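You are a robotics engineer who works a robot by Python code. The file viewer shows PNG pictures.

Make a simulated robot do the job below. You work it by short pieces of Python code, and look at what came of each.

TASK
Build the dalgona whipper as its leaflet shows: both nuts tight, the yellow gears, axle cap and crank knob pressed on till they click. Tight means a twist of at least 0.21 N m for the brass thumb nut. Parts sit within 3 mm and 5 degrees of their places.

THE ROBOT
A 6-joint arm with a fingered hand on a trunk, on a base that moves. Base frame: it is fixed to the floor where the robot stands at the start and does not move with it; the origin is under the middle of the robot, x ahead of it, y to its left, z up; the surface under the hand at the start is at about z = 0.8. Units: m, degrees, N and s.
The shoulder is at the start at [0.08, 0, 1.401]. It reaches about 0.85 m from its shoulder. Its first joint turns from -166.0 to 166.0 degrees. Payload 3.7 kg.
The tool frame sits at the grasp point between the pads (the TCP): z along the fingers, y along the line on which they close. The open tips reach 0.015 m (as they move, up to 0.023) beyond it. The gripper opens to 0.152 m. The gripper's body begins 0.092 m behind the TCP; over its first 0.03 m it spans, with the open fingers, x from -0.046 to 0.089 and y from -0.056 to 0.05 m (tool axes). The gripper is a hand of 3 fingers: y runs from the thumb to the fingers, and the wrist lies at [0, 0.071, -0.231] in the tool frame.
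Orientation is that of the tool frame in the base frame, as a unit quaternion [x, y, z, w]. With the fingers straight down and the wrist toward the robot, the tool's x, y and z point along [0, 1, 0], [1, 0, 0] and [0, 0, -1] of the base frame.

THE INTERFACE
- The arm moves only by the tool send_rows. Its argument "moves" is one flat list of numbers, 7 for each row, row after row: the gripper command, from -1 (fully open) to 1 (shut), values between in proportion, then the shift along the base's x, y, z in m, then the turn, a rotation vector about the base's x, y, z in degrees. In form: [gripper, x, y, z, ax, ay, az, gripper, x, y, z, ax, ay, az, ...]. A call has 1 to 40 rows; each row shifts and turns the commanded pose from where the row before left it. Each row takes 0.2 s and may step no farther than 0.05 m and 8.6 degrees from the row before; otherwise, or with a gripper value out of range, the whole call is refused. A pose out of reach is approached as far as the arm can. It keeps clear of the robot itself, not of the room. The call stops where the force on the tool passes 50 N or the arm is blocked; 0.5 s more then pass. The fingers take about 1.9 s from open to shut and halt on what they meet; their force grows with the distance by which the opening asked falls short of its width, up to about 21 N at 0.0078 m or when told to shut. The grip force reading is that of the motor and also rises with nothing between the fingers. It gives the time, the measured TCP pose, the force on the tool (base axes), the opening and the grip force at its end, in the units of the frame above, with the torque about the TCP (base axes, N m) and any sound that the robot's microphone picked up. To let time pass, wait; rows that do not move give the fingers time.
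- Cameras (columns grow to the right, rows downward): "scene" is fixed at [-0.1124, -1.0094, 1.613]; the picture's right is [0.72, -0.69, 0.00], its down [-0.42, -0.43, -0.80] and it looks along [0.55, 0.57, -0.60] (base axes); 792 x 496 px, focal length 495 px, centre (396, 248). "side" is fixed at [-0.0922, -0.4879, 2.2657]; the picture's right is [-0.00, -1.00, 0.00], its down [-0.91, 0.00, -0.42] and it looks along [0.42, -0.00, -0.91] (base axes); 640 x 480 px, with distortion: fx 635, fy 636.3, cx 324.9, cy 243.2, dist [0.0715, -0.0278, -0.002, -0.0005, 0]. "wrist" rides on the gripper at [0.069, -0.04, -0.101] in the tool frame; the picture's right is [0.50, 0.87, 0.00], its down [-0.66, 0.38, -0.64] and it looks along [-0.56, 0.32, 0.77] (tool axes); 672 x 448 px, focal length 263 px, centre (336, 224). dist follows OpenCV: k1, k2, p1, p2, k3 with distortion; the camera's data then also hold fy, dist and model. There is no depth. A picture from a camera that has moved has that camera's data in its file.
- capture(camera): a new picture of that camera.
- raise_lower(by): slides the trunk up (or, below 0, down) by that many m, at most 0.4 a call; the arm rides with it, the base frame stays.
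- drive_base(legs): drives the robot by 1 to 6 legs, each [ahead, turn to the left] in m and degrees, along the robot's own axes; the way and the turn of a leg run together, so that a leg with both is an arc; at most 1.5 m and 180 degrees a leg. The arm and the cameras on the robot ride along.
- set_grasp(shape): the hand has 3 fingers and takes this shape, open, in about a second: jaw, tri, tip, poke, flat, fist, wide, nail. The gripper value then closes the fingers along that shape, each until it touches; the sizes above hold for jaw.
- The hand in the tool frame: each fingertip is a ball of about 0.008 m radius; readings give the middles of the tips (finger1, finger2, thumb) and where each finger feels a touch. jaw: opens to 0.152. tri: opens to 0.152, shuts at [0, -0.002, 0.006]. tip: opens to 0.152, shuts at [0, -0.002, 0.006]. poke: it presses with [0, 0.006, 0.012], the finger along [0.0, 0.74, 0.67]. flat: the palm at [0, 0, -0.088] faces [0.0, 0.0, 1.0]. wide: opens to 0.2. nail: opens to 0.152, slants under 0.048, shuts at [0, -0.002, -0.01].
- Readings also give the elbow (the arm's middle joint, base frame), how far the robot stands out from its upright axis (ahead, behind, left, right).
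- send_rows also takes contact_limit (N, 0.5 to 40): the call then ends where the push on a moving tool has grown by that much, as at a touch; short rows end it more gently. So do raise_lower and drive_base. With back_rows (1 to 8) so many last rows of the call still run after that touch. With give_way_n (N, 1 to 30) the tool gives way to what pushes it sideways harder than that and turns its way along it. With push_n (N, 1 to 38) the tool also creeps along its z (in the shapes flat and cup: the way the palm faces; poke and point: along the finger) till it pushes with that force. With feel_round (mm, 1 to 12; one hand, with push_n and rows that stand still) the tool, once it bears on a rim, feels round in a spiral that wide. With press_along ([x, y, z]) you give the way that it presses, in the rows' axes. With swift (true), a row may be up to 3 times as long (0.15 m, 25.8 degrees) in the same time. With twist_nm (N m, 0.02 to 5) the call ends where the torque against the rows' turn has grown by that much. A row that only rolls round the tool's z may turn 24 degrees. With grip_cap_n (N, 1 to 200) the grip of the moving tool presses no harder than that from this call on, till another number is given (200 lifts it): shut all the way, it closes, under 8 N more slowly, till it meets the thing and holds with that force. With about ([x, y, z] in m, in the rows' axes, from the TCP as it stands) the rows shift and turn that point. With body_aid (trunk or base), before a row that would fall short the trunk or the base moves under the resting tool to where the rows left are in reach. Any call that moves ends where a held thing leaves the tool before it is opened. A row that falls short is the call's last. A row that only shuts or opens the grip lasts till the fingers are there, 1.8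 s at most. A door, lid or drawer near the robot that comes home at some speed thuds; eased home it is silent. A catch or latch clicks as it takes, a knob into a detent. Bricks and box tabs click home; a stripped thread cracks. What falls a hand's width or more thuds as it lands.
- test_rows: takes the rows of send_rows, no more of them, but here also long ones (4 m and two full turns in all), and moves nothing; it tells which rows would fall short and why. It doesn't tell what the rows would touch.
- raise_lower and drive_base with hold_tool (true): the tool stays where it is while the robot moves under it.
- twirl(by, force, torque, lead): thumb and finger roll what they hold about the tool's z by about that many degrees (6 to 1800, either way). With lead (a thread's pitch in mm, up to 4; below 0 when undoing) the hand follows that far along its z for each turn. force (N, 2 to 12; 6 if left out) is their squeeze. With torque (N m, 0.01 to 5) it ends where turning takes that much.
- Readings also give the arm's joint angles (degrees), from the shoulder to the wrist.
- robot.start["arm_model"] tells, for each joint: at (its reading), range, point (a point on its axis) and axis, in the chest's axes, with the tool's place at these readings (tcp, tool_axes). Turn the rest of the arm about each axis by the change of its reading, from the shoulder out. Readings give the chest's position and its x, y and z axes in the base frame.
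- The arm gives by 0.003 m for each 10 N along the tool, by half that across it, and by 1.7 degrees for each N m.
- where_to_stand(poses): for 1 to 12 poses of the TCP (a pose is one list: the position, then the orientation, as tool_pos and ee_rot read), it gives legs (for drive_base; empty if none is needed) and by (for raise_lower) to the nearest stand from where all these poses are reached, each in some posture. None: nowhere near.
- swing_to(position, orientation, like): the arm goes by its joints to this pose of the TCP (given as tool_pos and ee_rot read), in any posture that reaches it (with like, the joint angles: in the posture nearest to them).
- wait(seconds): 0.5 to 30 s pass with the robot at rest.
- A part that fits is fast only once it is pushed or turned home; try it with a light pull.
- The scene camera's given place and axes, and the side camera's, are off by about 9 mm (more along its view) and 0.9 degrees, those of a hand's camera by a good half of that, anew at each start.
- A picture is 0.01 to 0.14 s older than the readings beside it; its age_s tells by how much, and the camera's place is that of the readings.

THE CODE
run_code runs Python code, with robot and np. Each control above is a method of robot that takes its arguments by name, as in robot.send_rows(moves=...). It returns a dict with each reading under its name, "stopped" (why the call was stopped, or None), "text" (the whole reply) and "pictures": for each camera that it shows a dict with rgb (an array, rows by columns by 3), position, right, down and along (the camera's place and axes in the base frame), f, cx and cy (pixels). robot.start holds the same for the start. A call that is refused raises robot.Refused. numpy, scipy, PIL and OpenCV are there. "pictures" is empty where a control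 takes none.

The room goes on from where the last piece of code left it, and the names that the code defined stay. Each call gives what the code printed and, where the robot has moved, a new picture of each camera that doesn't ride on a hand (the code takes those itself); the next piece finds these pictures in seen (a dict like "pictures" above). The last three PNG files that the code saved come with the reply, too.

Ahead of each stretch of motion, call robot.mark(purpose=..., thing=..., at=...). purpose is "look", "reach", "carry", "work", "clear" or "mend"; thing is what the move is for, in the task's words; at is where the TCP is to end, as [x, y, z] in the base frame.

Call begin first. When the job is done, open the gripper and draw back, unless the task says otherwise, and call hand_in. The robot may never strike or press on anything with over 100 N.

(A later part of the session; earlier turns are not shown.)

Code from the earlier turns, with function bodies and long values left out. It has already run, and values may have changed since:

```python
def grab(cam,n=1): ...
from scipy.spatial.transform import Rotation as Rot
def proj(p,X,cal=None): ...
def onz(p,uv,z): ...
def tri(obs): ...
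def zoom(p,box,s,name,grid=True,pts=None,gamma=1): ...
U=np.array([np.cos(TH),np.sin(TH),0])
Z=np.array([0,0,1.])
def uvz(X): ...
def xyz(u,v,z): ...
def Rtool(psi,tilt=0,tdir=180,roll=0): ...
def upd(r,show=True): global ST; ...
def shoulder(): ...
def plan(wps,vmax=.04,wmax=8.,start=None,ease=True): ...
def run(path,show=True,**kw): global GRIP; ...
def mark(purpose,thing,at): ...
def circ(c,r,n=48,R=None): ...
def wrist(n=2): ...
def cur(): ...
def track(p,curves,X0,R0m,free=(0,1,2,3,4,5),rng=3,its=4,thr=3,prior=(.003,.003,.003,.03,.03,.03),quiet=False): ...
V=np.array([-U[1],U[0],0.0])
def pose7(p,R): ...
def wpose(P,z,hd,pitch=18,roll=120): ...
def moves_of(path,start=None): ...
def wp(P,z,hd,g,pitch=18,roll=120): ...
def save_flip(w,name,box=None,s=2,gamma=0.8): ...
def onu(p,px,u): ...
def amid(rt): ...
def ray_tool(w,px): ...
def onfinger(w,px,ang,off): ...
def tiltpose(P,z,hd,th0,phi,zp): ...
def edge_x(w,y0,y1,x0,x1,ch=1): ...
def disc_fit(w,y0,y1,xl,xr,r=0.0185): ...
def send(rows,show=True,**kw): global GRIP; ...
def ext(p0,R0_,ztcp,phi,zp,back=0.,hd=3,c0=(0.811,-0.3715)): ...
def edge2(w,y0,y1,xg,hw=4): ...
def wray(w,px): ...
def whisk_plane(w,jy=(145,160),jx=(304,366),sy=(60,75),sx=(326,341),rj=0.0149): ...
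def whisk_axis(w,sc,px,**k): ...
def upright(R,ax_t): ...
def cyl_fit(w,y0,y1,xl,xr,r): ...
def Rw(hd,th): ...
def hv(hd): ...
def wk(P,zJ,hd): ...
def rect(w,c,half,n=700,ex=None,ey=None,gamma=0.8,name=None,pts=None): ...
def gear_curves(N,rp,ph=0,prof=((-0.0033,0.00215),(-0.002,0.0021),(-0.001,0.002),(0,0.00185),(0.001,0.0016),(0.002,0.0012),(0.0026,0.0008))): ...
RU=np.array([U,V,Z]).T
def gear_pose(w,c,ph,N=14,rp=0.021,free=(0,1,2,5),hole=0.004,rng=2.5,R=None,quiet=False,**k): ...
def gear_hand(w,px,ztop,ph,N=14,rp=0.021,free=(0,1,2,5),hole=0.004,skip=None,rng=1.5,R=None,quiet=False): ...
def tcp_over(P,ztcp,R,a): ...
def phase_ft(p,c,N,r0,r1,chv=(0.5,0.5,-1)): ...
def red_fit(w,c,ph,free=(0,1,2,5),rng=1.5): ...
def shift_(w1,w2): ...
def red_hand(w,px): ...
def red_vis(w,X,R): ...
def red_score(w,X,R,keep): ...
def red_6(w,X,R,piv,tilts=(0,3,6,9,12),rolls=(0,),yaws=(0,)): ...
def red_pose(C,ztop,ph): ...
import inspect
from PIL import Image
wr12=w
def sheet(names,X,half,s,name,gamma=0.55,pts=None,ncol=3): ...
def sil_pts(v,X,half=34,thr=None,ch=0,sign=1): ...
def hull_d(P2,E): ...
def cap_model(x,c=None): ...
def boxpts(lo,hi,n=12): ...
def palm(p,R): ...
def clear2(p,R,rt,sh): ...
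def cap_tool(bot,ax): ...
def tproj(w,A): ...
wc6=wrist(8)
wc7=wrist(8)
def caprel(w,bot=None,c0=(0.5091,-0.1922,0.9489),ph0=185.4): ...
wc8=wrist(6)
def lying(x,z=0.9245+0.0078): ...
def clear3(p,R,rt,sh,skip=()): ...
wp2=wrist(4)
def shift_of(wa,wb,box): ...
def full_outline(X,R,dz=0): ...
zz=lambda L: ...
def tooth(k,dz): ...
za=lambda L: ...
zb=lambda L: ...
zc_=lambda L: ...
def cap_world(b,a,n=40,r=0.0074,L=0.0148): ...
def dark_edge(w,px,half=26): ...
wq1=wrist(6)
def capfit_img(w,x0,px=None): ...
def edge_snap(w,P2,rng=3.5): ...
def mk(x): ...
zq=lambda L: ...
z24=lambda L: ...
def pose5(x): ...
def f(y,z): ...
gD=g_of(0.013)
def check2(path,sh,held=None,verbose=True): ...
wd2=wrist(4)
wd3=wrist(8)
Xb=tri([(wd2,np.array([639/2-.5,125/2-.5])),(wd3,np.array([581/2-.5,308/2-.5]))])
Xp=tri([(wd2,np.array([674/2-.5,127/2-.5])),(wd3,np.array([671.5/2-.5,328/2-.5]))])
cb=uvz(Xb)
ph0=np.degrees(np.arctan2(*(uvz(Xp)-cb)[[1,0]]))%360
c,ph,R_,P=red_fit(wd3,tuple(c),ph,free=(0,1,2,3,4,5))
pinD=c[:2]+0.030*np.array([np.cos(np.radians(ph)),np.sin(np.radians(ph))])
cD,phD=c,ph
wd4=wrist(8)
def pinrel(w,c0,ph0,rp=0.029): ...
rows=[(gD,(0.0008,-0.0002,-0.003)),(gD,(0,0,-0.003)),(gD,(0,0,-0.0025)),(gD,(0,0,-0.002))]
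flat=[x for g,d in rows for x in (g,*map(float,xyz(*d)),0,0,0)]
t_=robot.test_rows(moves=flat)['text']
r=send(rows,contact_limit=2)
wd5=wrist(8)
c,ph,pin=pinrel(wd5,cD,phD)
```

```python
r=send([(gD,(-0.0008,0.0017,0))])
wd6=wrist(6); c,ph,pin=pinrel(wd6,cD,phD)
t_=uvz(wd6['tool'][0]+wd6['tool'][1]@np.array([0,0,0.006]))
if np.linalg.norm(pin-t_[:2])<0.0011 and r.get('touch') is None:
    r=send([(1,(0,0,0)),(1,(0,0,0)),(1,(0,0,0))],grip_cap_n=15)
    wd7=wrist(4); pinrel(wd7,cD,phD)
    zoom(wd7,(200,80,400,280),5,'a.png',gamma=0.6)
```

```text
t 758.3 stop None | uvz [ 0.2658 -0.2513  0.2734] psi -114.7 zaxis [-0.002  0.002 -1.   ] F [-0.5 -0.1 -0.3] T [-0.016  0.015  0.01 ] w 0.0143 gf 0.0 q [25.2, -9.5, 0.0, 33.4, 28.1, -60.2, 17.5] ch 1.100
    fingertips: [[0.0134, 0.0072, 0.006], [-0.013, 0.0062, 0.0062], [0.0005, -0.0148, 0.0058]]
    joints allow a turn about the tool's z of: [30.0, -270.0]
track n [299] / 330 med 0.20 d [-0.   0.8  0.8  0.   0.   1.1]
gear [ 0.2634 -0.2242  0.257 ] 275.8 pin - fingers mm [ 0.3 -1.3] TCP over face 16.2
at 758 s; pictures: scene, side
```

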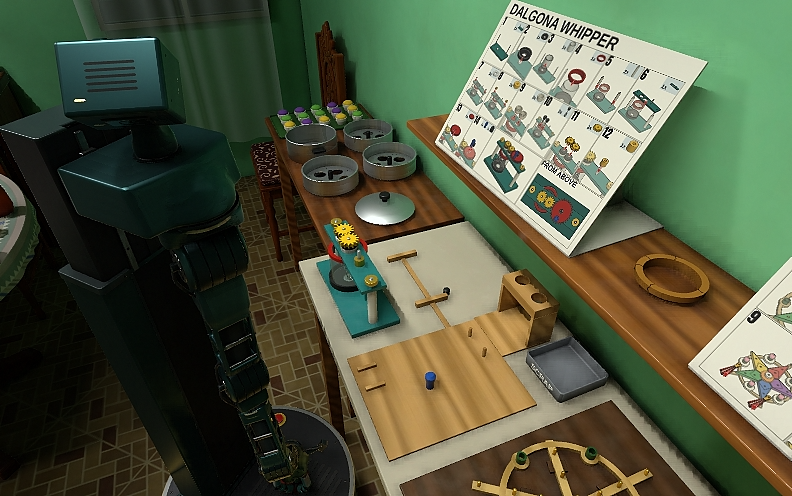

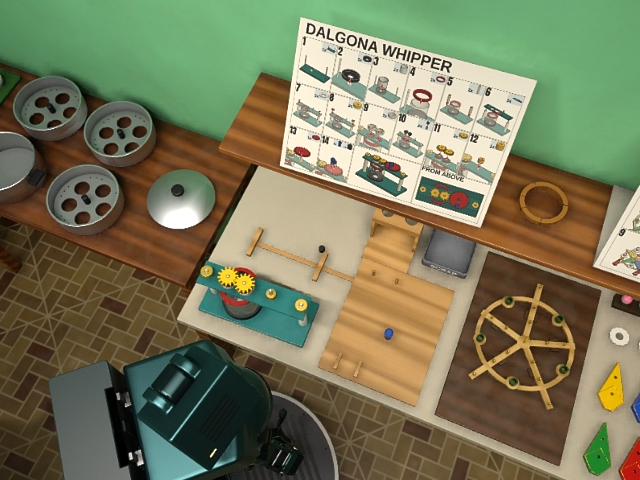

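```python
r=send([(1,(0,0,0)),(1,(0,0,0)),(1,(0,0,0))],grip_cap_n=15)
wd7=wrist(4); pinrel(wd7,cD,phD)
zoom(wd7,(200,80,400,280),5,'a.png',gamma=0.6)
```

```text
t 760.2 stop None | uvz [ 0.2658 -0.2515  0.2733] psi -114.7 zaxis [-0.002  0.    -1.   ] F [-0.2  0.7 -0.3] T [ 0.029 -0.021 -0.03 ] w 0.0034 gf 15.2 q [25.1, -9.4, 0.0, 33.3, 28.1, -60.1, 17.5] ch 1.100
    mean force: [-0.05, 0.0, 0.51]
    fingertips: [[0.0077, 0.0047, 0.0067], [-0.0069, 0.0041, 0.0049], [-0.0002, -0.0071, 0.0049]]
    touch: [[0.0043, 0.0031, 0.0058], [-0.0019, 0.0018, 0.005], [0.0006, -0.0023, 0.005]]
    joints allow a turn about the tool's z of: [30.0, -270.0]
track n [261] / 291 med 0.20 d [ 0.   0.8  1.5  0.   0.  -1.7]
gear [ 0.2635 -0.2242  0.2577] 275.6 pin - fingers mm [ 0.3 -1.1] TCP over face 15.3
at 760 s; pictures: scene, side, a.png
```

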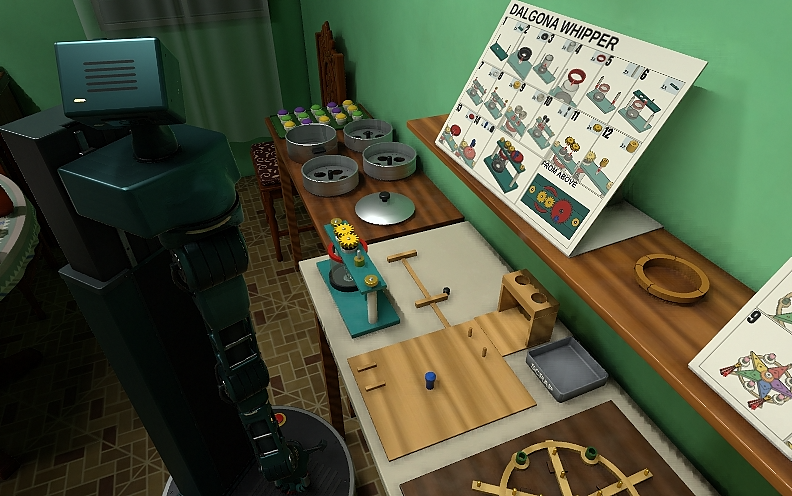

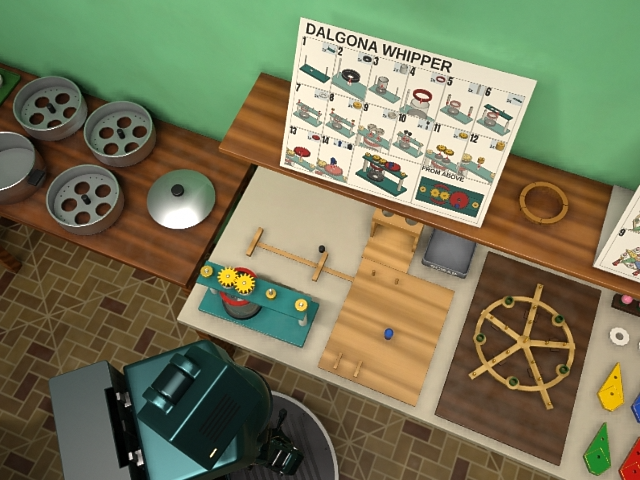

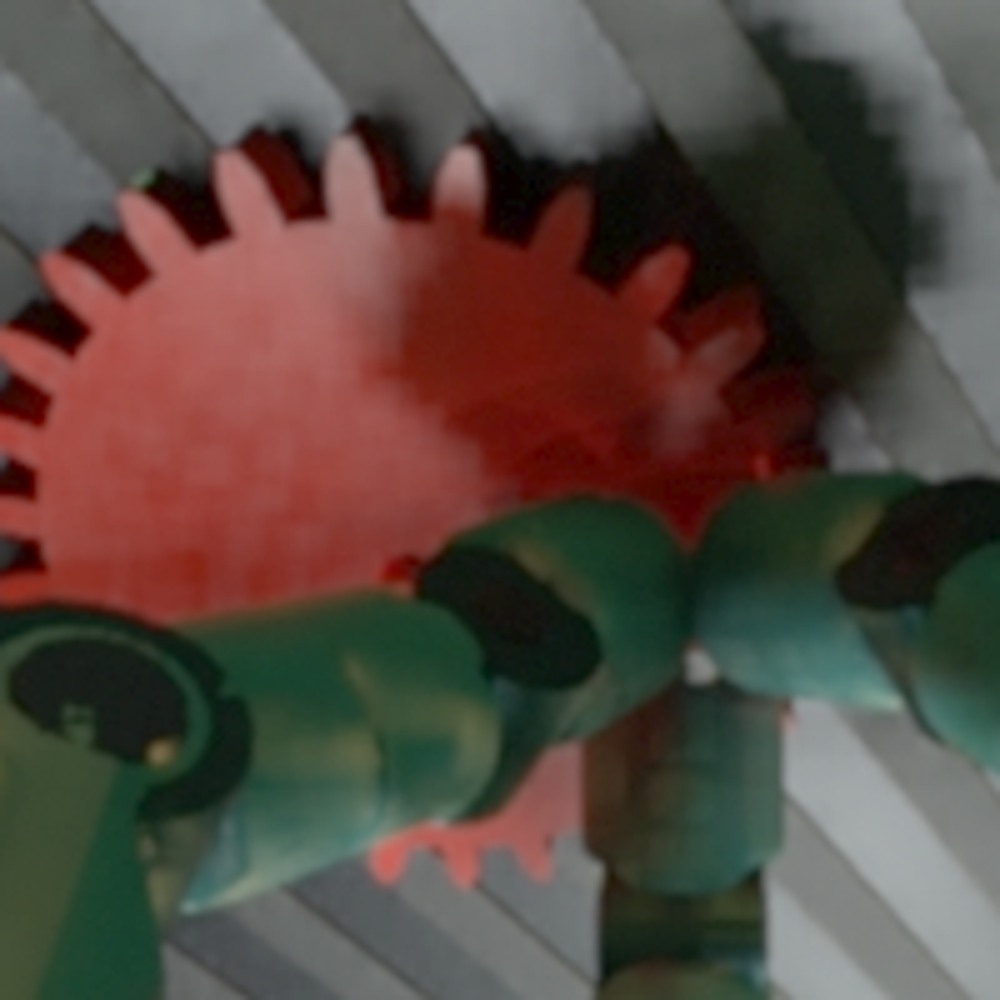

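```python
mark('mend','red gear',(0.48,-0.192,0.99))
r=send([(1,(0,0,0.003)),(1,(0,0,0.005)),(1,(0,0,0.005))])
wd8=wrist(3)
r=robot.wait(seconds=1.5); upd(r,True)
wd9=wrist(3)
for bx_ in [(205,105,300,195),(265,240,320,262)]: print(shift_of(wd7,wd8,bx_),shift_of(wd8,wd9,bx_))
```

```text
t 761.3 stop None | uvz [ 0.2659 -0.2529  0.2863] psi -114.7 zaxis [-0.002  0.    -1.   ] F [-0.8 -0.1 -1.2] T [ 0.001 -0.032  0.03 ] w 0.0035 gf 14.6 q [25.3, -14.1, 0.0, 44.3, 26.5, -65.8, 20.7] ch 1.100
    fingertips: [[0.0077, 0.0047, 0.0067], [-0.0069, 0.0041, 0.0049], [-0.0002, -0.0071, 0.0049]]
    touch: [[0.0039, 0.0027, 0.0062], [-0.0014, 0.0013, 0.0049], [0.0009, -0.0021, 0.0043]]
    joints allow a turn about the tool's z of: [30.0, -270.0]
t 762.8 stop None | uvz [ 0.2659 -0.2528  0.2862] psi -114.7 zaxis [-0.002  0.    -1.   ] F [-0.6  0.3 -0.8] T [-0.022  0.002  0.01 ] w 0.0035 gf 15.2 q [25.3, -14.1, 0.0, 44.3, 26.5, -65.7, 20.6] ch 1.100
    mean force: [-0.06, -0.22, -0.71]
    fingertips: [[0.0077, 0.0047, 0.0067], [-0.0069, 0.0041, 0.0049], [-0.0002, -0.0071, 0.0049]]
    touch: [[0.0041, 0.0024, 0.0067], [-0.0018, 0.0025, 0.0051], [0.0012, -0.0022, 0.0046]]
(array([ 0.03, -0.3 ], dtype=float32), 0.977) (array([-0.09,  0.02], dtype=float32), 0.999)
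(array([-0.08,  0.03], dtype=float32), 0.999) (array([0.  , 0.03], dtype=float32), 1.0)
at 763 s; pictures: scene, side
```

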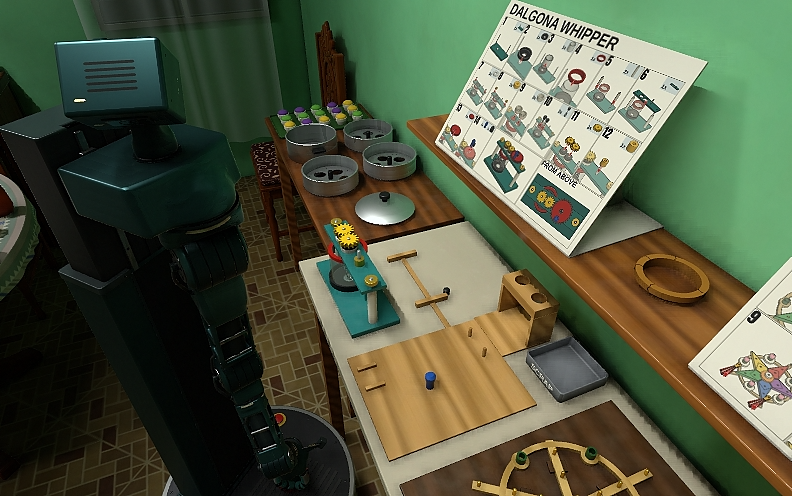

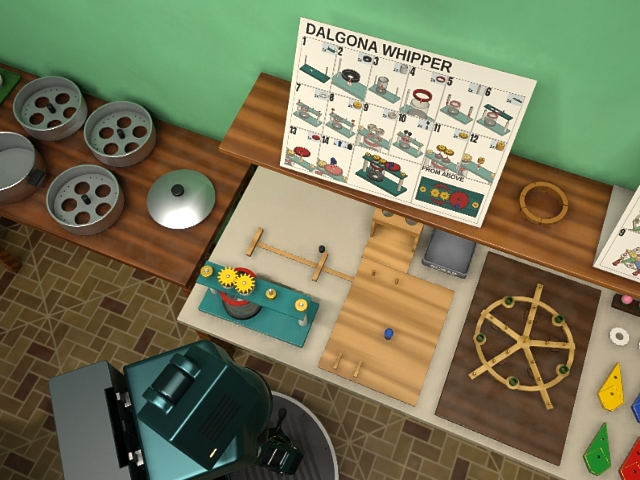

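```python
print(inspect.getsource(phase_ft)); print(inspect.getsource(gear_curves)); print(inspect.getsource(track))
pT,RT=wd9['tool']; dzl=uvz(pT)[2]-uvz(wd7['tool'][0])[2]
c,ph,R_,P=red_fit(wd9,(0.2635,-0.2256,0.2573+dzl),275.6); print(c,ph)
c2,ph2,R2_,P=red_fit(wd9,tuple(c),ph,free=(0,1,2,3,4,5)); print(c2,ph2,uvz(R2_[:,2]))
XtD=RT.T@(xyz(*c2)-pT); RtD=RT.T@R2_; print(XtD,RtD)
zoom(wd9,(190,80,400,290),5,'a.png',gamma=0.6,pts=proj(wd9,P))
```

```text
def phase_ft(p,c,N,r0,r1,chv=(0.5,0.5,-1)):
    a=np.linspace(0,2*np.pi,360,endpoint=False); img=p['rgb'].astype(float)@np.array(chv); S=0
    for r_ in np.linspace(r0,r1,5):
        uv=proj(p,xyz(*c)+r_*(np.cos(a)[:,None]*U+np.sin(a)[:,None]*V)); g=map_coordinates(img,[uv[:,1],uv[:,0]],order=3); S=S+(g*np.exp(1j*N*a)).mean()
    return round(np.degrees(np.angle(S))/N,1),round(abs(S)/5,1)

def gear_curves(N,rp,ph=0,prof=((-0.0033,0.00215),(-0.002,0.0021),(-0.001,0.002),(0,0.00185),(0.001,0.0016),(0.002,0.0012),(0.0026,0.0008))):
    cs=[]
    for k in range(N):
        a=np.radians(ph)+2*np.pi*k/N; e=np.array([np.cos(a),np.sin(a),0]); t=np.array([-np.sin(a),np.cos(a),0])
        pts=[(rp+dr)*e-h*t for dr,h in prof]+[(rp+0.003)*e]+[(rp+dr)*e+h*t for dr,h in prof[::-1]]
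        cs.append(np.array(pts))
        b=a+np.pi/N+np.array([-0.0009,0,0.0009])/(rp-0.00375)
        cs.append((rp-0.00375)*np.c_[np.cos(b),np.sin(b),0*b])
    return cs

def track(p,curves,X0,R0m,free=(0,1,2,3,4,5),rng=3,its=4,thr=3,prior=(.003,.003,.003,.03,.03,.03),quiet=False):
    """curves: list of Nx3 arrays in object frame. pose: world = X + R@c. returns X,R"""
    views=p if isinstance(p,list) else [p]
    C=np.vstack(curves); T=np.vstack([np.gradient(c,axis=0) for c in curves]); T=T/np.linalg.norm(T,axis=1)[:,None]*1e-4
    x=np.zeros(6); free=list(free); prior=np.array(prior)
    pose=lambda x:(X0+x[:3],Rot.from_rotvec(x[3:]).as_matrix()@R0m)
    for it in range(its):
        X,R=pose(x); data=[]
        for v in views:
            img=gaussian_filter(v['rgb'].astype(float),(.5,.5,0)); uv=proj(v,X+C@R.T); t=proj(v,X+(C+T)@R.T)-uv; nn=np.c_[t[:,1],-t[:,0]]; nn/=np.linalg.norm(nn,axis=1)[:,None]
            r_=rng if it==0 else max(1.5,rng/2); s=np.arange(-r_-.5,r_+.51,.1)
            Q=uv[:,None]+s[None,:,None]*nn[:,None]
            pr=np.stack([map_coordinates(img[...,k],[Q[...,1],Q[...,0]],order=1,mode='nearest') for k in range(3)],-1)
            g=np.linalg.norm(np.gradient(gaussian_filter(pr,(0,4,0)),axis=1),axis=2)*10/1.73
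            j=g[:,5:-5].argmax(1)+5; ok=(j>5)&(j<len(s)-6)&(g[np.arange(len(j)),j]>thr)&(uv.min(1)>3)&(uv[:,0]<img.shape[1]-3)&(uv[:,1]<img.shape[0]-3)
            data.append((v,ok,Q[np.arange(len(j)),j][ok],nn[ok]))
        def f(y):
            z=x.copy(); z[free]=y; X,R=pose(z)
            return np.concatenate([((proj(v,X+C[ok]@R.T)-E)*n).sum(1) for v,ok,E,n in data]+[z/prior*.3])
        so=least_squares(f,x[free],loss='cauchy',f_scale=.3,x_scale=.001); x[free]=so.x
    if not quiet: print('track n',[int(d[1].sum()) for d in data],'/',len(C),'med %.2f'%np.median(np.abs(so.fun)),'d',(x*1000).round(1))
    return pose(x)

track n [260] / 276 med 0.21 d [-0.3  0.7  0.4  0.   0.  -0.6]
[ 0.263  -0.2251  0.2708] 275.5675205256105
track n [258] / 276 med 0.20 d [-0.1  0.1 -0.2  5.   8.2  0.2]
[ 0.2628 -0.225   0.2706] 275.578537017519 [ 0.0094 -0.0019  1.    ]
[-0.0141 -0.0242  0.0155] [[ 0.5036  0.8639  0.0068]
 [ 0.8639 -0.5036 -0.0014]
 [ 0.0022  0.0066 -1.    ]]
at 763 s; pictures: a.png
```

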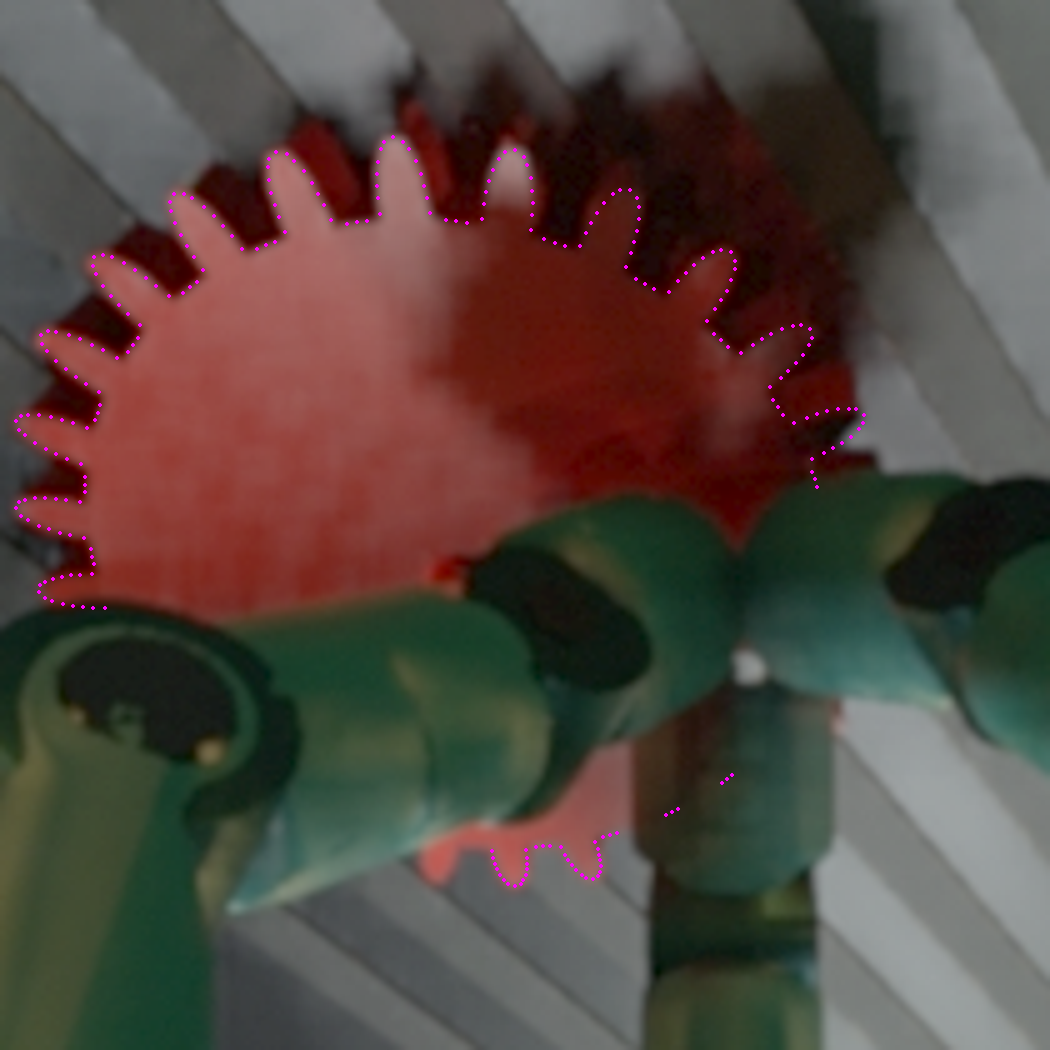

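```python
sd18=grab('side',12)
def redph_for(py,near=180):
    tg=(py+360/28-270+360/28)%(360/14)-360/28; tr=90-tg/2
    return tr+np.round((near-tr)/(360/28))*360/28
for nm_ in ('sd13','sd17','sd18'):
    v_=globals()[nm_]; o=[]
    for H in ((0.5092,-0.1302),(0.5094,-0.0882)):
        o.append(phase_ft(v_,(*H,0.9495),14,0.019,0.0225))
    print(nm_,o,'red needs',round(redph_for(o[0][0]),1))
def yfit(w,py0,H=(0.5092,-0.1297)):
    cs=gear_curves(14,0.021); X=xyz(*H,0.9492); R0_=Rot.from_rotvec(Z*np.radians(py0)).as_matrix()@RU; img=w['rgb'].astype(float); keep=[]
    for c_ in cs:
        ci=c_*0.8; ii=np.clip(np.round(proj(w,X+ci@R0_.T)).astype(int),0,[671,447]); col=img[ii[:,1],ii[:,0]]
        if ((col[:,0]>col[:,2]*2.2)&(col[:,1]>col[:,2]*2)&(col[:,0]>90)).mean()>0.8: keep.append(c_)
    X,R_=track(w,keep,X,R0_,free=(0,1,5),rng=1.5,its=6,prior=(.001,.001,.001,.02,.02,.1)); e=R_[:,0]
    return uvz(X),np.degrees(np.arctan2(e@V,e@U)),np.vstack(keep)@R_.T+X
py=phase_ft(sd18,(0.5092,-0.1302,0.9495),14,0.019,0.0225)[0]
cy_,py2,P=yfit(wq1,py); print(cy_,py2,redph_for(py2))
zoom(wq1,(400,235,480,325),10,'a.png',gamma=0.8,pts=proj(wq1,P))
```

```text
sd13 [(np.float64(-5.3), np.float64(10.8)), (np.float64(-12.8), np.float64(7.5))] red needs 182.6
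sd17 [(np.float64(-10.7), np.float64(1.1)), (np.float64(10.5), np.float64(0.9))] red needs 185.4
sd18 [(np.float64(-8.5), np.float64(9.0)), (np.float64(12.6), np.float64(7.6))] red needs 184.2
track n [100] / 102 med 0.28 d [-0.5  2.3  0.   0.   0.  13.9]
[ 0.5079 -0.1277  0.9492] -7.701745113353704 183.85087255667685
at 763 s; pictures: a.png
```

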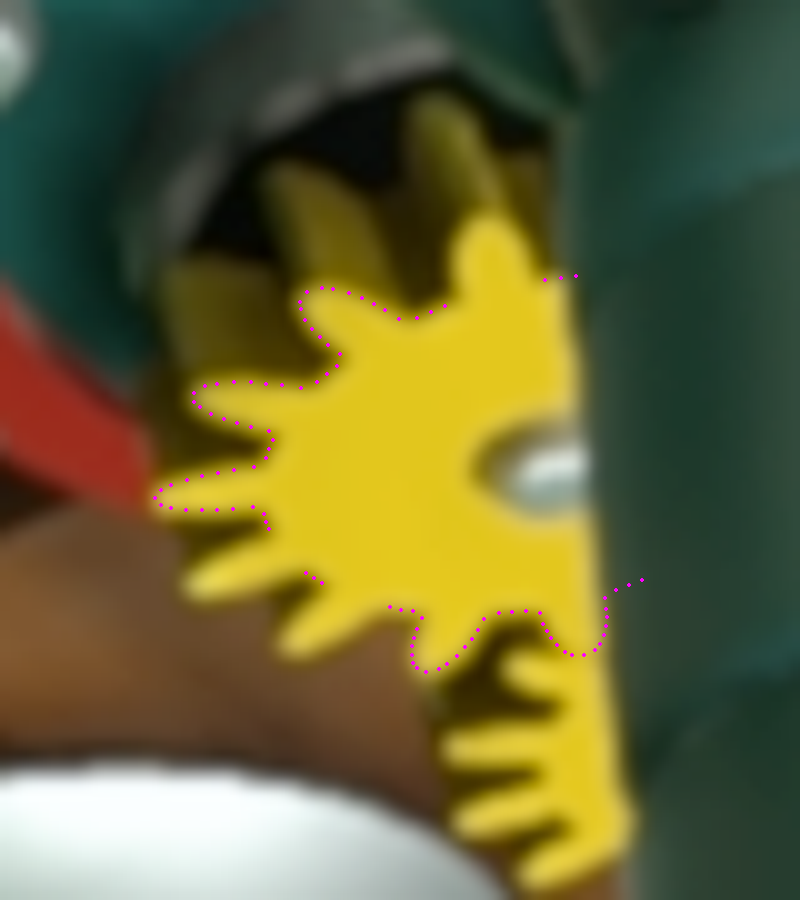

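```python
r=robot.raise_lower(by=0.373); upd(r,True); sh=shoulder()[0]
wd10=wrist(3)
for bx_ in [(205,105,300,195),(265,240,320,262)]: print(shift_of(wd9,wd10,bx_))
def hand_for_gear(c,ph,Xt_,Rt_):
    Rg=Rot.from_rotvec(Z*np.radians(ph)).as_matrix()@RU; R=Rg@Rt_.T; return tuple(uvz(xyz(*c)-R@Xt_)),R
pE,RE=hand_for_gear((0.509,-0.1922,0.977),184,XtD,RtD); print(pE)
wpsU=[((0.266,-0.31,0.674),Rtool(-90),1),((0.27,-0.42,0.735),Rtool(-48),1),((0.285,-0.52,0.86),Rtool(2),1),((0.365,-0.515,0.955),Rtool(48),1),((0.47,-0.40,0.995),Rtool(95),1),((0.485,-0.27,0.998),Rtool(135),1),(pE,RE,1)]
pathU=plan(wpsU,vmax=0.04,wmax=7.5)
held=[(XtD+RtD@np.array([0.04*np.cos(a),0.04*np.sin(a),-0.005]),0.006) for a in np.linspace(0,2*np.pi,16,endpoint=False)]+[(XtD+np.array([0,0,0.005]),0.005)]
check2(pathU,sh,held=held); print(len(pathU),robot.test_rows(moves=moves_of(pathU))['text'][:100])
```

```text
t 768.0 stop None | uvz [ 0.2672 -0.2534  0.6583] psi -114.7 zaxis [-0.002  0.    -1.   ] F [ 0.5 -0.1 -0.6] T [-0.043 -0.027  0.   ] w 0.0035 gf 15.1 q [25.6, -14.0, 0.0, 44.2, 26.4, -65.8, 20.5] ch 1.471
    fingertips: [[0.0077, 0.0051, 0.0052], [-0.0069, 0.0041, 0.0049], [0.0001, -0.0079, 0.0051]]
    touch: [[0.0044, 0.0032, 0.0061], [-0.0019, 0.0017, 0.0056], [0.0007, -0.0019, 0.0047]]
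(array([ 0.15, -1.67], dtype=float32), 0.961)
(array([ 0.35, -0.48], dtype=float32), 0.971)
(np.float64(0.48109688656505173), np.float64(-0.19402292656465797), np.float64(0.9925447897971776))
[ 0.266 -0.262  0.659] [ 24. -13.   0.  45.  25. -67.  20.] table 0.034 trunk 0.048 obst 0.124 shelf 0.425 margin 20
[ 0.266 -0.278  0.663] [ 22. -11.   0.  46.  21. -71.  18.] table 0.037 trunk 0.056 obst 0.127 shelf 0.422 margin 21
[ 0.266 -0.296  0.669] [ 21. -10.   0.  47.  17. -75.  16.] table 0.041 trunk 0.065 obst 0.131 shelf 0.419 margin 22
[ 0.266 -0.313  0.675] [ 19.  -8.   0.  49.  12. -79.  12.] table 0.046 trunk 0.073 obst 0.136 shelf 0.414 margin 24
[ 0.266 -0.333  0.683] [ 19.  -7.   0.  50.   8. -83.   9.] table 0.053 trunk 0.081 obst 0.143 shelf 0.408 margin 25
[ 0.267 -0.353  0.693] [ 18.  -6.   0.  52.   4. -87.   4.] table 0.061 trunk 0.088 obst 0.151 shelf 0.402 margin 27
[ 0.267 -0.373  0.704] [ 17.  -5.   0.  55.  -1. -90.  -1.] table 0.070 trunk 0.091 obst 0.162 shelf 0.395 margin 25
[ 0.268 -0.394  0.716] [ 17.  -4.   0.  58.  -5. -94.  -6.] table 0.073 trunk 0.094 obst 0.174 shelf 0.386 margin 21
[ 0.269 -0.412  0.729] [ 16.  -3.   0.  61.  -9. -97. -12.] table 0.072 trunk 0.096 obst 0.181 shelf 0.375 margin 18
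[ 0.271 -0.43   0.743] [ 15.  -2.   0.  64. -14. -99. -19.] table 0.072 trunk 0.097 obst 0.190 shelf 0.362 margin 16
[ 0.273 -0.448  0.76 ] [  15.   -2.    0.   68.  -18. -102.  -26.] table 0.072 trunk 0.099 obst 0.200 shelf 0.348 margin 13
[ 0.275 -0.466  0.779] [  14.   -2.    0.   72.  -22. -104.  -34.] table 0.074 trunk 0.099 obst 0.206 shelf 0.334 margin 11
[ 0.278 -0.483  0.799] [  14.   -1.    0.   77.  -27. -106.  -42.] table 0.081 trunk 0.100 obst 0.207 shelf 0.322 margin 9
[ 0.28  -0.498  0.819] [  13.   -1.    0.   81.  -31. -106.  -51.] table 0.092 trunk 0.101 obst 0.209 shelf 0.311 margin 9
[ 0.282 -0.511  0.839] [  13.   -1.    0.   86.  -34. -106.  -60.] table 0.103 trunk 0.100 obst 0.214 shelf 0.303 margin 9
[ 0.285 -0.519  0.857] [  12.   -2.    0.   91.  -37. -106.  -68.] table 0.103 trunk 0.099 obst 0.221 shelf 0.297 margin 9
[ 0.289 -0.524  0.875] [  11.   -3.    0.   95.  -39. -105.  -76.] table 0.103 trunk 0.097 obst 0.227 shelf 0.292 margin 10
[ 0.298 -0.526  0.892] [   9.   -3.    0.  100.  -40. -104.  -83.] table 0.102 trunk 0.095 obst 0.226 shelf 0.283 margin 11
[ 0.312 -0.526  0.91 ] [   7.   -3.    0.  104.  -41. -104.  -89.] table 0.102 trunk 0.095 obst 0.215 shelf 0.272 margin 11
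[ 0.327 -0.525  0.926] [   4.   -3.    0.  107.  -41. -104.  -95.] table 0.105 trunk 0.094 obst 0.201 shelf 0.261 margin 11
[ 0.344 -0.521  0.94 ] [   0.   -3.    0.  110.  -41. -104. -100.] table 0.111 trunk 0.095 obst 0.187 shelf 0.250 margin 11
[ 0.36  -0.517  0.952] [  -3.   -3.    0.  113.  -41. -103. -105.] table 0.119 trunk 0.095 obst 0.175 shelf 0.240 margin 12
[ 0.376 -0.509  0.961] [  -6.   -4.    0.  115.  -41. -102. -109.] table 0.128 trunk 0.094 obst 0.162 shelf 0.232 margin 13
[ 0.394 -0.496  0.97 ] [ -11.   -4.    0.  117.  -40. -102. -113.] table 0.136 trunk 0.093 obst 0.148 shelf 0.223 margin 13
[ 0.413 -0.478  0.978] [ -16.   -4.    0.  120.  -40. -102. -115.] table 0.144 trunk 0.092 obst 0.135 shelf 0.214 margin 13
[ 0.433 -0.457  0.985] [ -22.   -4.    0.  121.  -40. -102. -118.] table 0.151 trunk 0.091 obst 0.126 shelf 0.204 margin 13
[ 0.45  -0.434  0.99 ] [ -27.   -5.    0.  123.  -39. -102. -120.] table 0.157 trunk 0.091 obst 0.123 shelf 0.188 margin 13
[ 0.464 -0.412  0.994] [ -32.   -5.    0.  124.  -39. -101. -122.] table 0.160 trunk 0.090 obst 0.120 shelf 0.174 margin 14
[ 0.473 -0.393  0.995] [ -37.   -6.    0.  125.  -38. -100. -124.] table 0.162 trunk 0.088 obst 0.098 shelf 0.164 margin 15
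[ 0.479 -0.371  0.996] [ -41.   -7.    0.  126.  -36.  -99. -127.] table 0.162 trunk 0.083 obst 0.076 shelf 0.158 margin 16
[ 0.482 -0.348  0.997] [ -46.   -8.    0.  128.  -35.  -97. -129.] table 0.163 trunk 0.078 obst 0.055 shelf 0.155 margin 18
[ 0.484 -0.323  0.998] [ -51.   -9.    0.  129.  -34.  -96. -130.] table 0.164 trunk 0.075 obst 0.038 shelf 0.153 margin 18
[ 0.485 -0.296  0.998] [ -57.  -10.    0.  130.  -34.  -95. -132.] table 0.164 trunk 0.073 obst 0.030 shelf 0.152 margin 17
[ 0.485 -0.27   0.998] [ -62.  -11.    0.  130.  -33.  -94. -133.] table 0.164 trunk 0.074 obst 0.031 shelf 0.152 margin 17
[ 0.484 -0.241  0.997] [ -68.  -11.    0.  130.  -32.  -94. -134.] table 0.163 trunk 0.077 obst 0.014 shelf 0.153 margin 17
[ 0.482 -0.21   0.994] [ -75.  -11.    0.  129.  -32.  -93. -134.] table 0.160 trunk 0.080 obst 0.014 shelf 0.155 margin 18
[ 0.481 -0.194  0.993] [ -78.  -10.    0.  129.  -32.  -92. -134.] table 0.159 trunk 0.082 obst 0.007 shelf 0.156 margin 18
max dq [7. 2. 0. 5. 4. 4. 9.]
37 every row is in reach
fingertips at the last pose, as now bent (base frame): [[0.373, -0.35, 0.988],
at 768 s; pictures: scene, side
```

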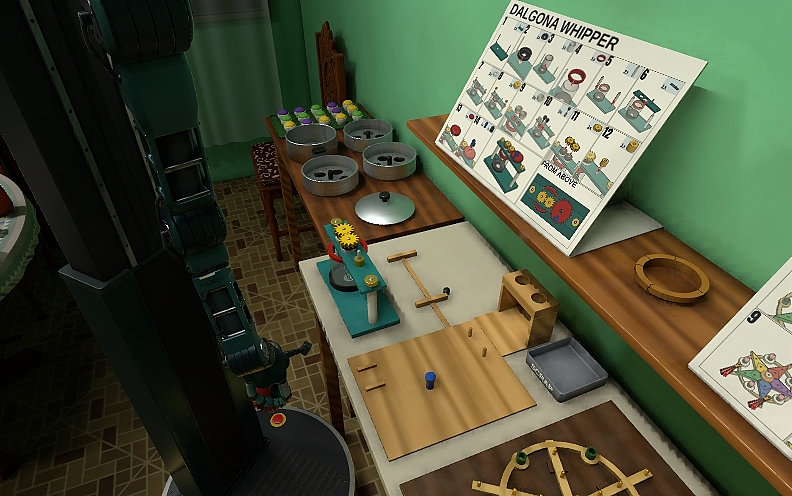

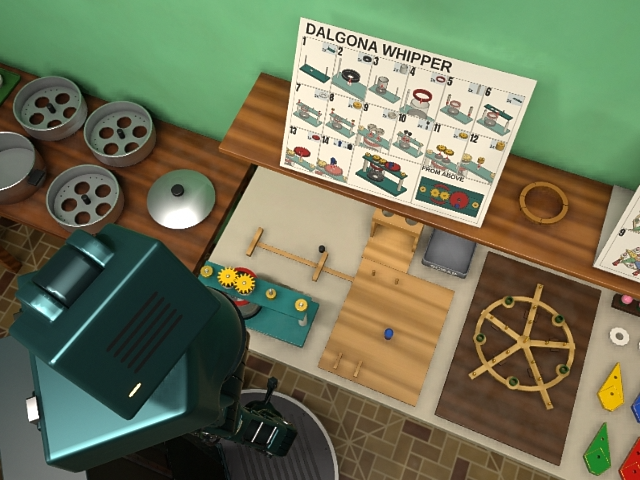

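```python
def gear_in_hand(w,Xt_,Rt_,show=None):
    pT,RT=w['tool']; X=pT+RT@Xt_; R=RT@Rt_; cs=gear_curves(28,0.042); img=w['rgb'].astype(float); keep=[]
    for c_ in cs:
        ci=c_*(1-0.004/np.linalg.norm(c_.mean(0)))
        ii=np.clip(np.round(proj(w,X+ci@R.T)).astype(int),0,[671,447]); col=img[ii[:,1],ii[:,0]]
        if (col[:,0]>col[:,1]*1.6).mean()>0.6: keep.append(c_)
    X2,R2=track(w,keep,X,R,rng=1.5,its=6,prior=(.001,.001,.001,.02,.02,.03))
    Xn,Rn=RT.T@(X2-pT),RT.T@R2
    print('in tool',Xn.round(4),'turn',np.degrees(Rot.from_matrix(Rn@Rt_.T).as_rotvec()).round(1),'world',uvz(X2),uvz(R2[:,2]),'ph %.1f'%(np.degrees(np.arctan2(R2[:,0]@V,R2[:,0]@U))%360))
    if show: zoom(w,(190,80,400,290),5,show,gamma=0.7,pts=proj(w,np.vstack(keep)@R2.T+X2))
    return Xn,Rn,X2,R2
wd10=wrist(8); Xn,Rn,_,_=gear_in_hand(wd10,XtD,RtD,'a.png')
```

```text
track n [261] / 267 med 0.21 d [ -0.2   0.1  -0.7 -27.3   3.9   1.9]
in tool [-0.0142 -0.0241  0.0162] turn [-1.3  1.  -0.1] world [ 0.2636 -0.2257  0.6415] [0.0035 0.0249 0.9997] ph 275.7
at 768 s; pictures: a.png
```

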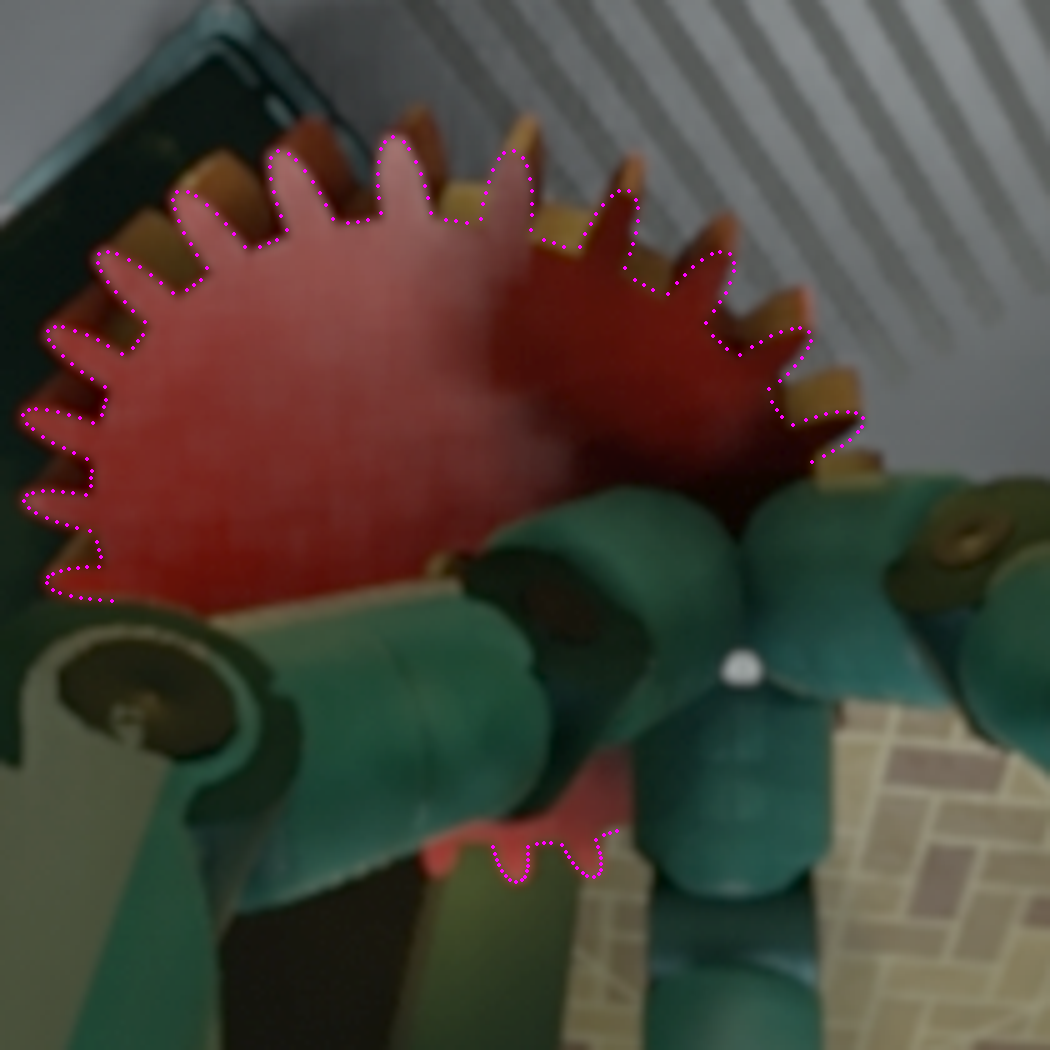

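```python
mark('carry','red gear',(0.481,-0.194,0.9655))
XtD,RtD=Xn,Rn
pE,RE=hand_for_gear((0.509,-0.1922,0.980),184,XtD,RtD)
wpsU=[((0.266,-0.31,0.674),Rtool(-90),1),((0.27,-0.42,0.735),Rtool(-48),1),((0.285,-0.52,0.86),Rtool(2),1),((0.365,-0.515,0.955),Rtool(48),1),((0.47,-0.40,0.997),Rtool(95),1),((0.485,-0.27,1.002),Rtool(135),1),(pE,RE,1)]
pathU=plan(wpsU,vmax=0.04,wmax=7.5)
t_=robot.test_rows(moves=moves_of(pathU))['text']; assert t_.startswith('every row'),t_
r=run(pathU)
wd11=wrist(8); Xn,Rn,Xw_,Rw_=gear_in_hand(wd11,XtD,RtD,'a.png')
Image.fromarray(wd11['rgb']).resize((1344,896),Image.LANCZOS).save('w.png')
```

```text
t 775.9 stop None | uvz [ 0.478  -0.1912  0.9974] psi 153.7 zaxis [ 0.021 -0.005 -1.   ] F [ 0.4 -0.9 -1. ] T [ 0.03   0.033 -0.01 ] w 0.0032 gf 14.9 q [-79.7, -10.9, 0.0, 129.7, -33.0, -92.1, -133.1] ch 1.471
    fingertips: [[0.0077, 0.0051, 0.0052], [-0.0069, 0.0041, 0.0049], [0.0001, -0.0079, 0.0051]]
    touch: [[0.0035, 0.0025, 0.0058], [-0.0013, 0.0015, 0.0052], [-0.0004, -0.0016, 0.0054]]
    joints allow a turn about the tool's z of: [30.0, -30.0]
track n [265] / 270 med 0.28 d [ 0.2  1.  -1.9 -1.  26.1 13.6]
in tool [-0.0151 -0.0235  0.0181] turn [-1.   1.1 -0.8] world [ 0.5067 -0.1886  0.9794] [0.0278 0.0128 0.9995] ph 184.8
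at 776 s; pictures: scene, side, a.png, w.png
```

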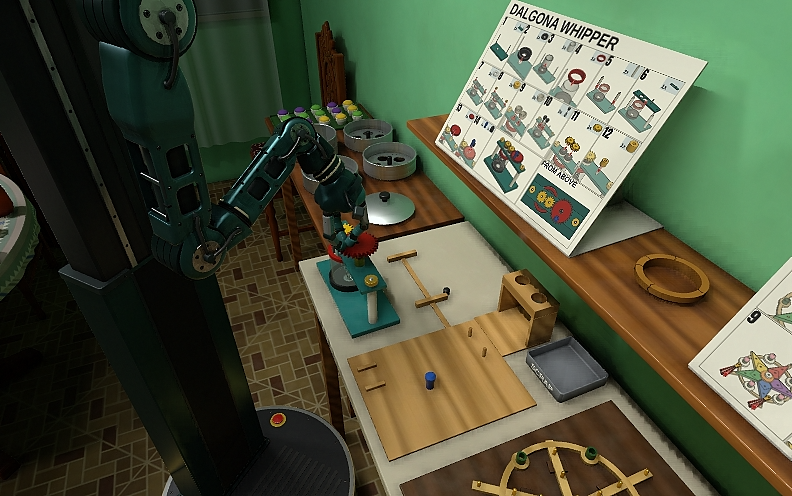

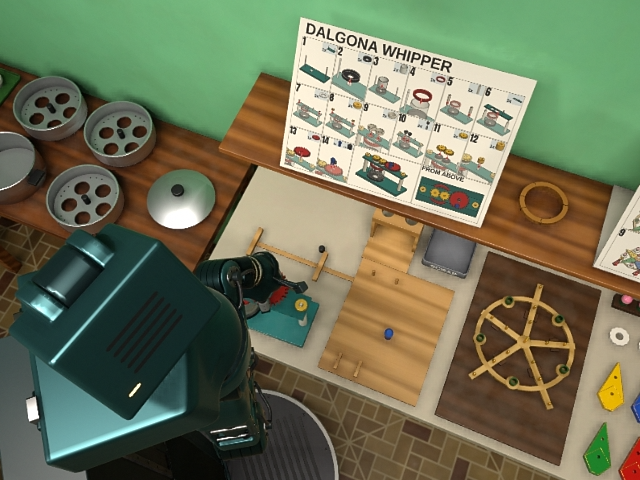

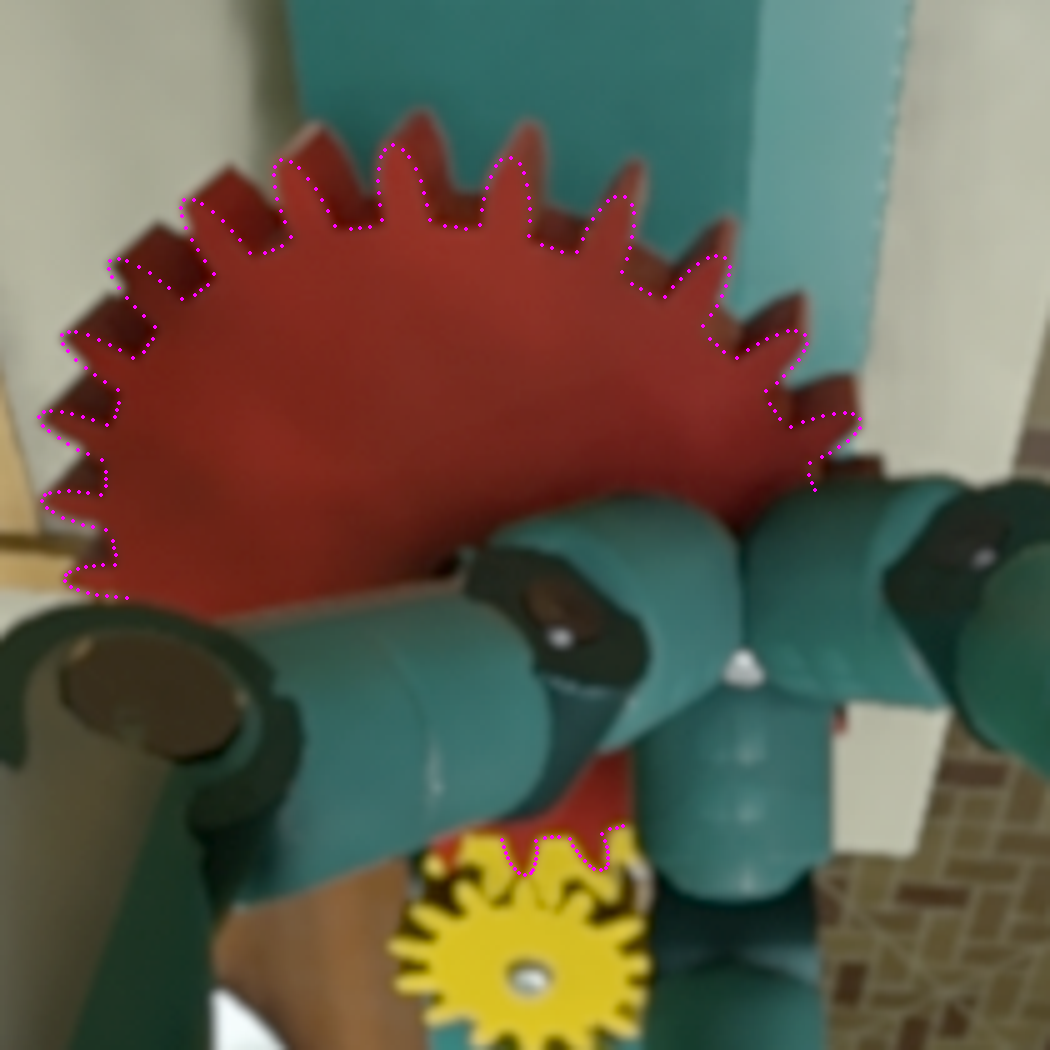

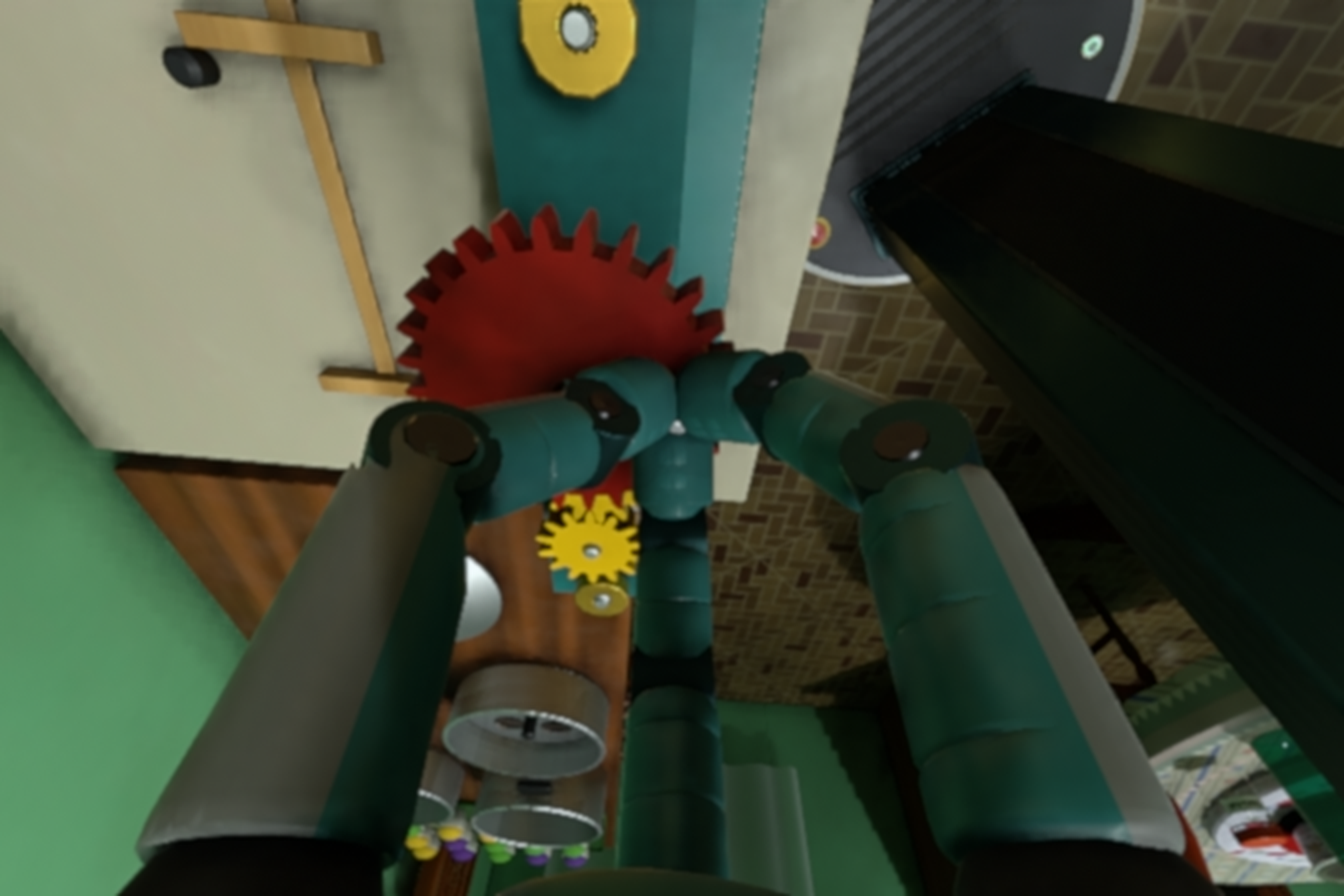

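```python
def post_uv(w):
    px=proj(w,xyz(0.509,-0.264,0.9385)[None])[0]; x0,y0=int(px[0])-14,max(int(px[1])-16,0); sub=w['rgb'][y0:y0+32,x0:x0+28].astype(float)
    wt=np.clip(sub[...,2]-0.6*sub[...,2].max(),0,None); yy,xx=np.mgrid[:sub.shape[0],:sub.shape[1]]
    return uvz(onz(w,np.array([x0+(wt*xx).sum()/wt.sum(),y0+(wt*yy).sum()/wt.sum()]),0.9385))[:2]
refs=[]
for w_,c_ in ((wc6,(0.5091,-0.1922)),(wc7,(0.5097,-0.192)),(wc8,(0.5089,-0.1922)),(wr12,(0.5096,-0.1925)),(wp2,(0.5096,-0.1923))):
    refs.append(np.array(c_)-post_uv(w_)); print(post_uv(w_),refs[-1])
AXREL=np.mean(refs[:3],0); ax_=post_uv(wd11)+AXREL; print('axle now',ax_)
XtD,RtD=Xn,Rn
pE,RE=hand_for_gear((*ax_,0.9735),184,XtD,RtD); print(pE,uvz(cur()[0]))
path=plan([(pE,RE,1)],vmax=0.003,wmax=1.0); print(len(path))
r=run(path,contact_limit=3)
wd12=wrist(8); Xn,Rn,Xw_,Rw_=gear_in_hand(wd12,XtD,RtD); ax_=post_uv(wd12)+AXREL; und=uvz(Xw_-Rw_[:,2]*0.010); print('axle',ax_,'bore underside',und,'diff',((ax_-und[:2])*1000).round(1))
```

```text
[ 0.5079 -0.2644] [0.0012 0.0722]
[ 0.5085 -0.2644] [0.0012 0.0724]
[ 0.5078 -0.2645] [0.0011 0.0723]
[ 0.5084 -0.2647] [0.0012 0.0722]
[ 0.5093 -0.265 ] [0.0003 0.0727]
axle now [ 0.5084 -0.1922]
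(np.float64(0.47975818291387357), np.float64(-0.1950958316365355), np.float64(0.9901317398813323)) [ 0.4785 -0.1916  0.9969]
4
t 777.2 stop None | uvz [ 0.4812 -0.1952  0.989 ] psi 152.7 zaxis [ 0.047  0.007 -0.999] F [-0.1  0.5  0.3] T [ 0.027  0.042 -0.04 ] w 0.0032 gf 14.8 q [-78.6, -12.5, 0.0, 129.0, -33.0, -88.7, -131.1] ch 1.471
    fingertips: [[0.0077, 0.0051, 0.0052], [-0.0069, 0.0041, 0.0049], [0.0001, -0.0079, 0.0051]]
    touch: [[0.0035, 0.0025, 0.0074], [-0.0024, 0.0017, 0.0042], [-0.0004, -0.0019, 0.0047]]
    joints allow a turn about the tool's z of: [40.0, -30.0]
track n [266] / 273 med 0.20 d [-0.1 -0.1  0.2  3.  -1.9 -1.5]
in tool [-0.015  -0.0235  0.0178] turn [-0.1 -0.2  0.1] world [ 0.5106 -0.1931  0.9724] [ 0.0017 -0.0032  1.    ] ph 183.7
axle [ 0.51   -0.1915] bore underside [ 0.5106 -0.193   0.9624] diff [-0.6  1.6]
at 777 s; pictures: scene, side
```

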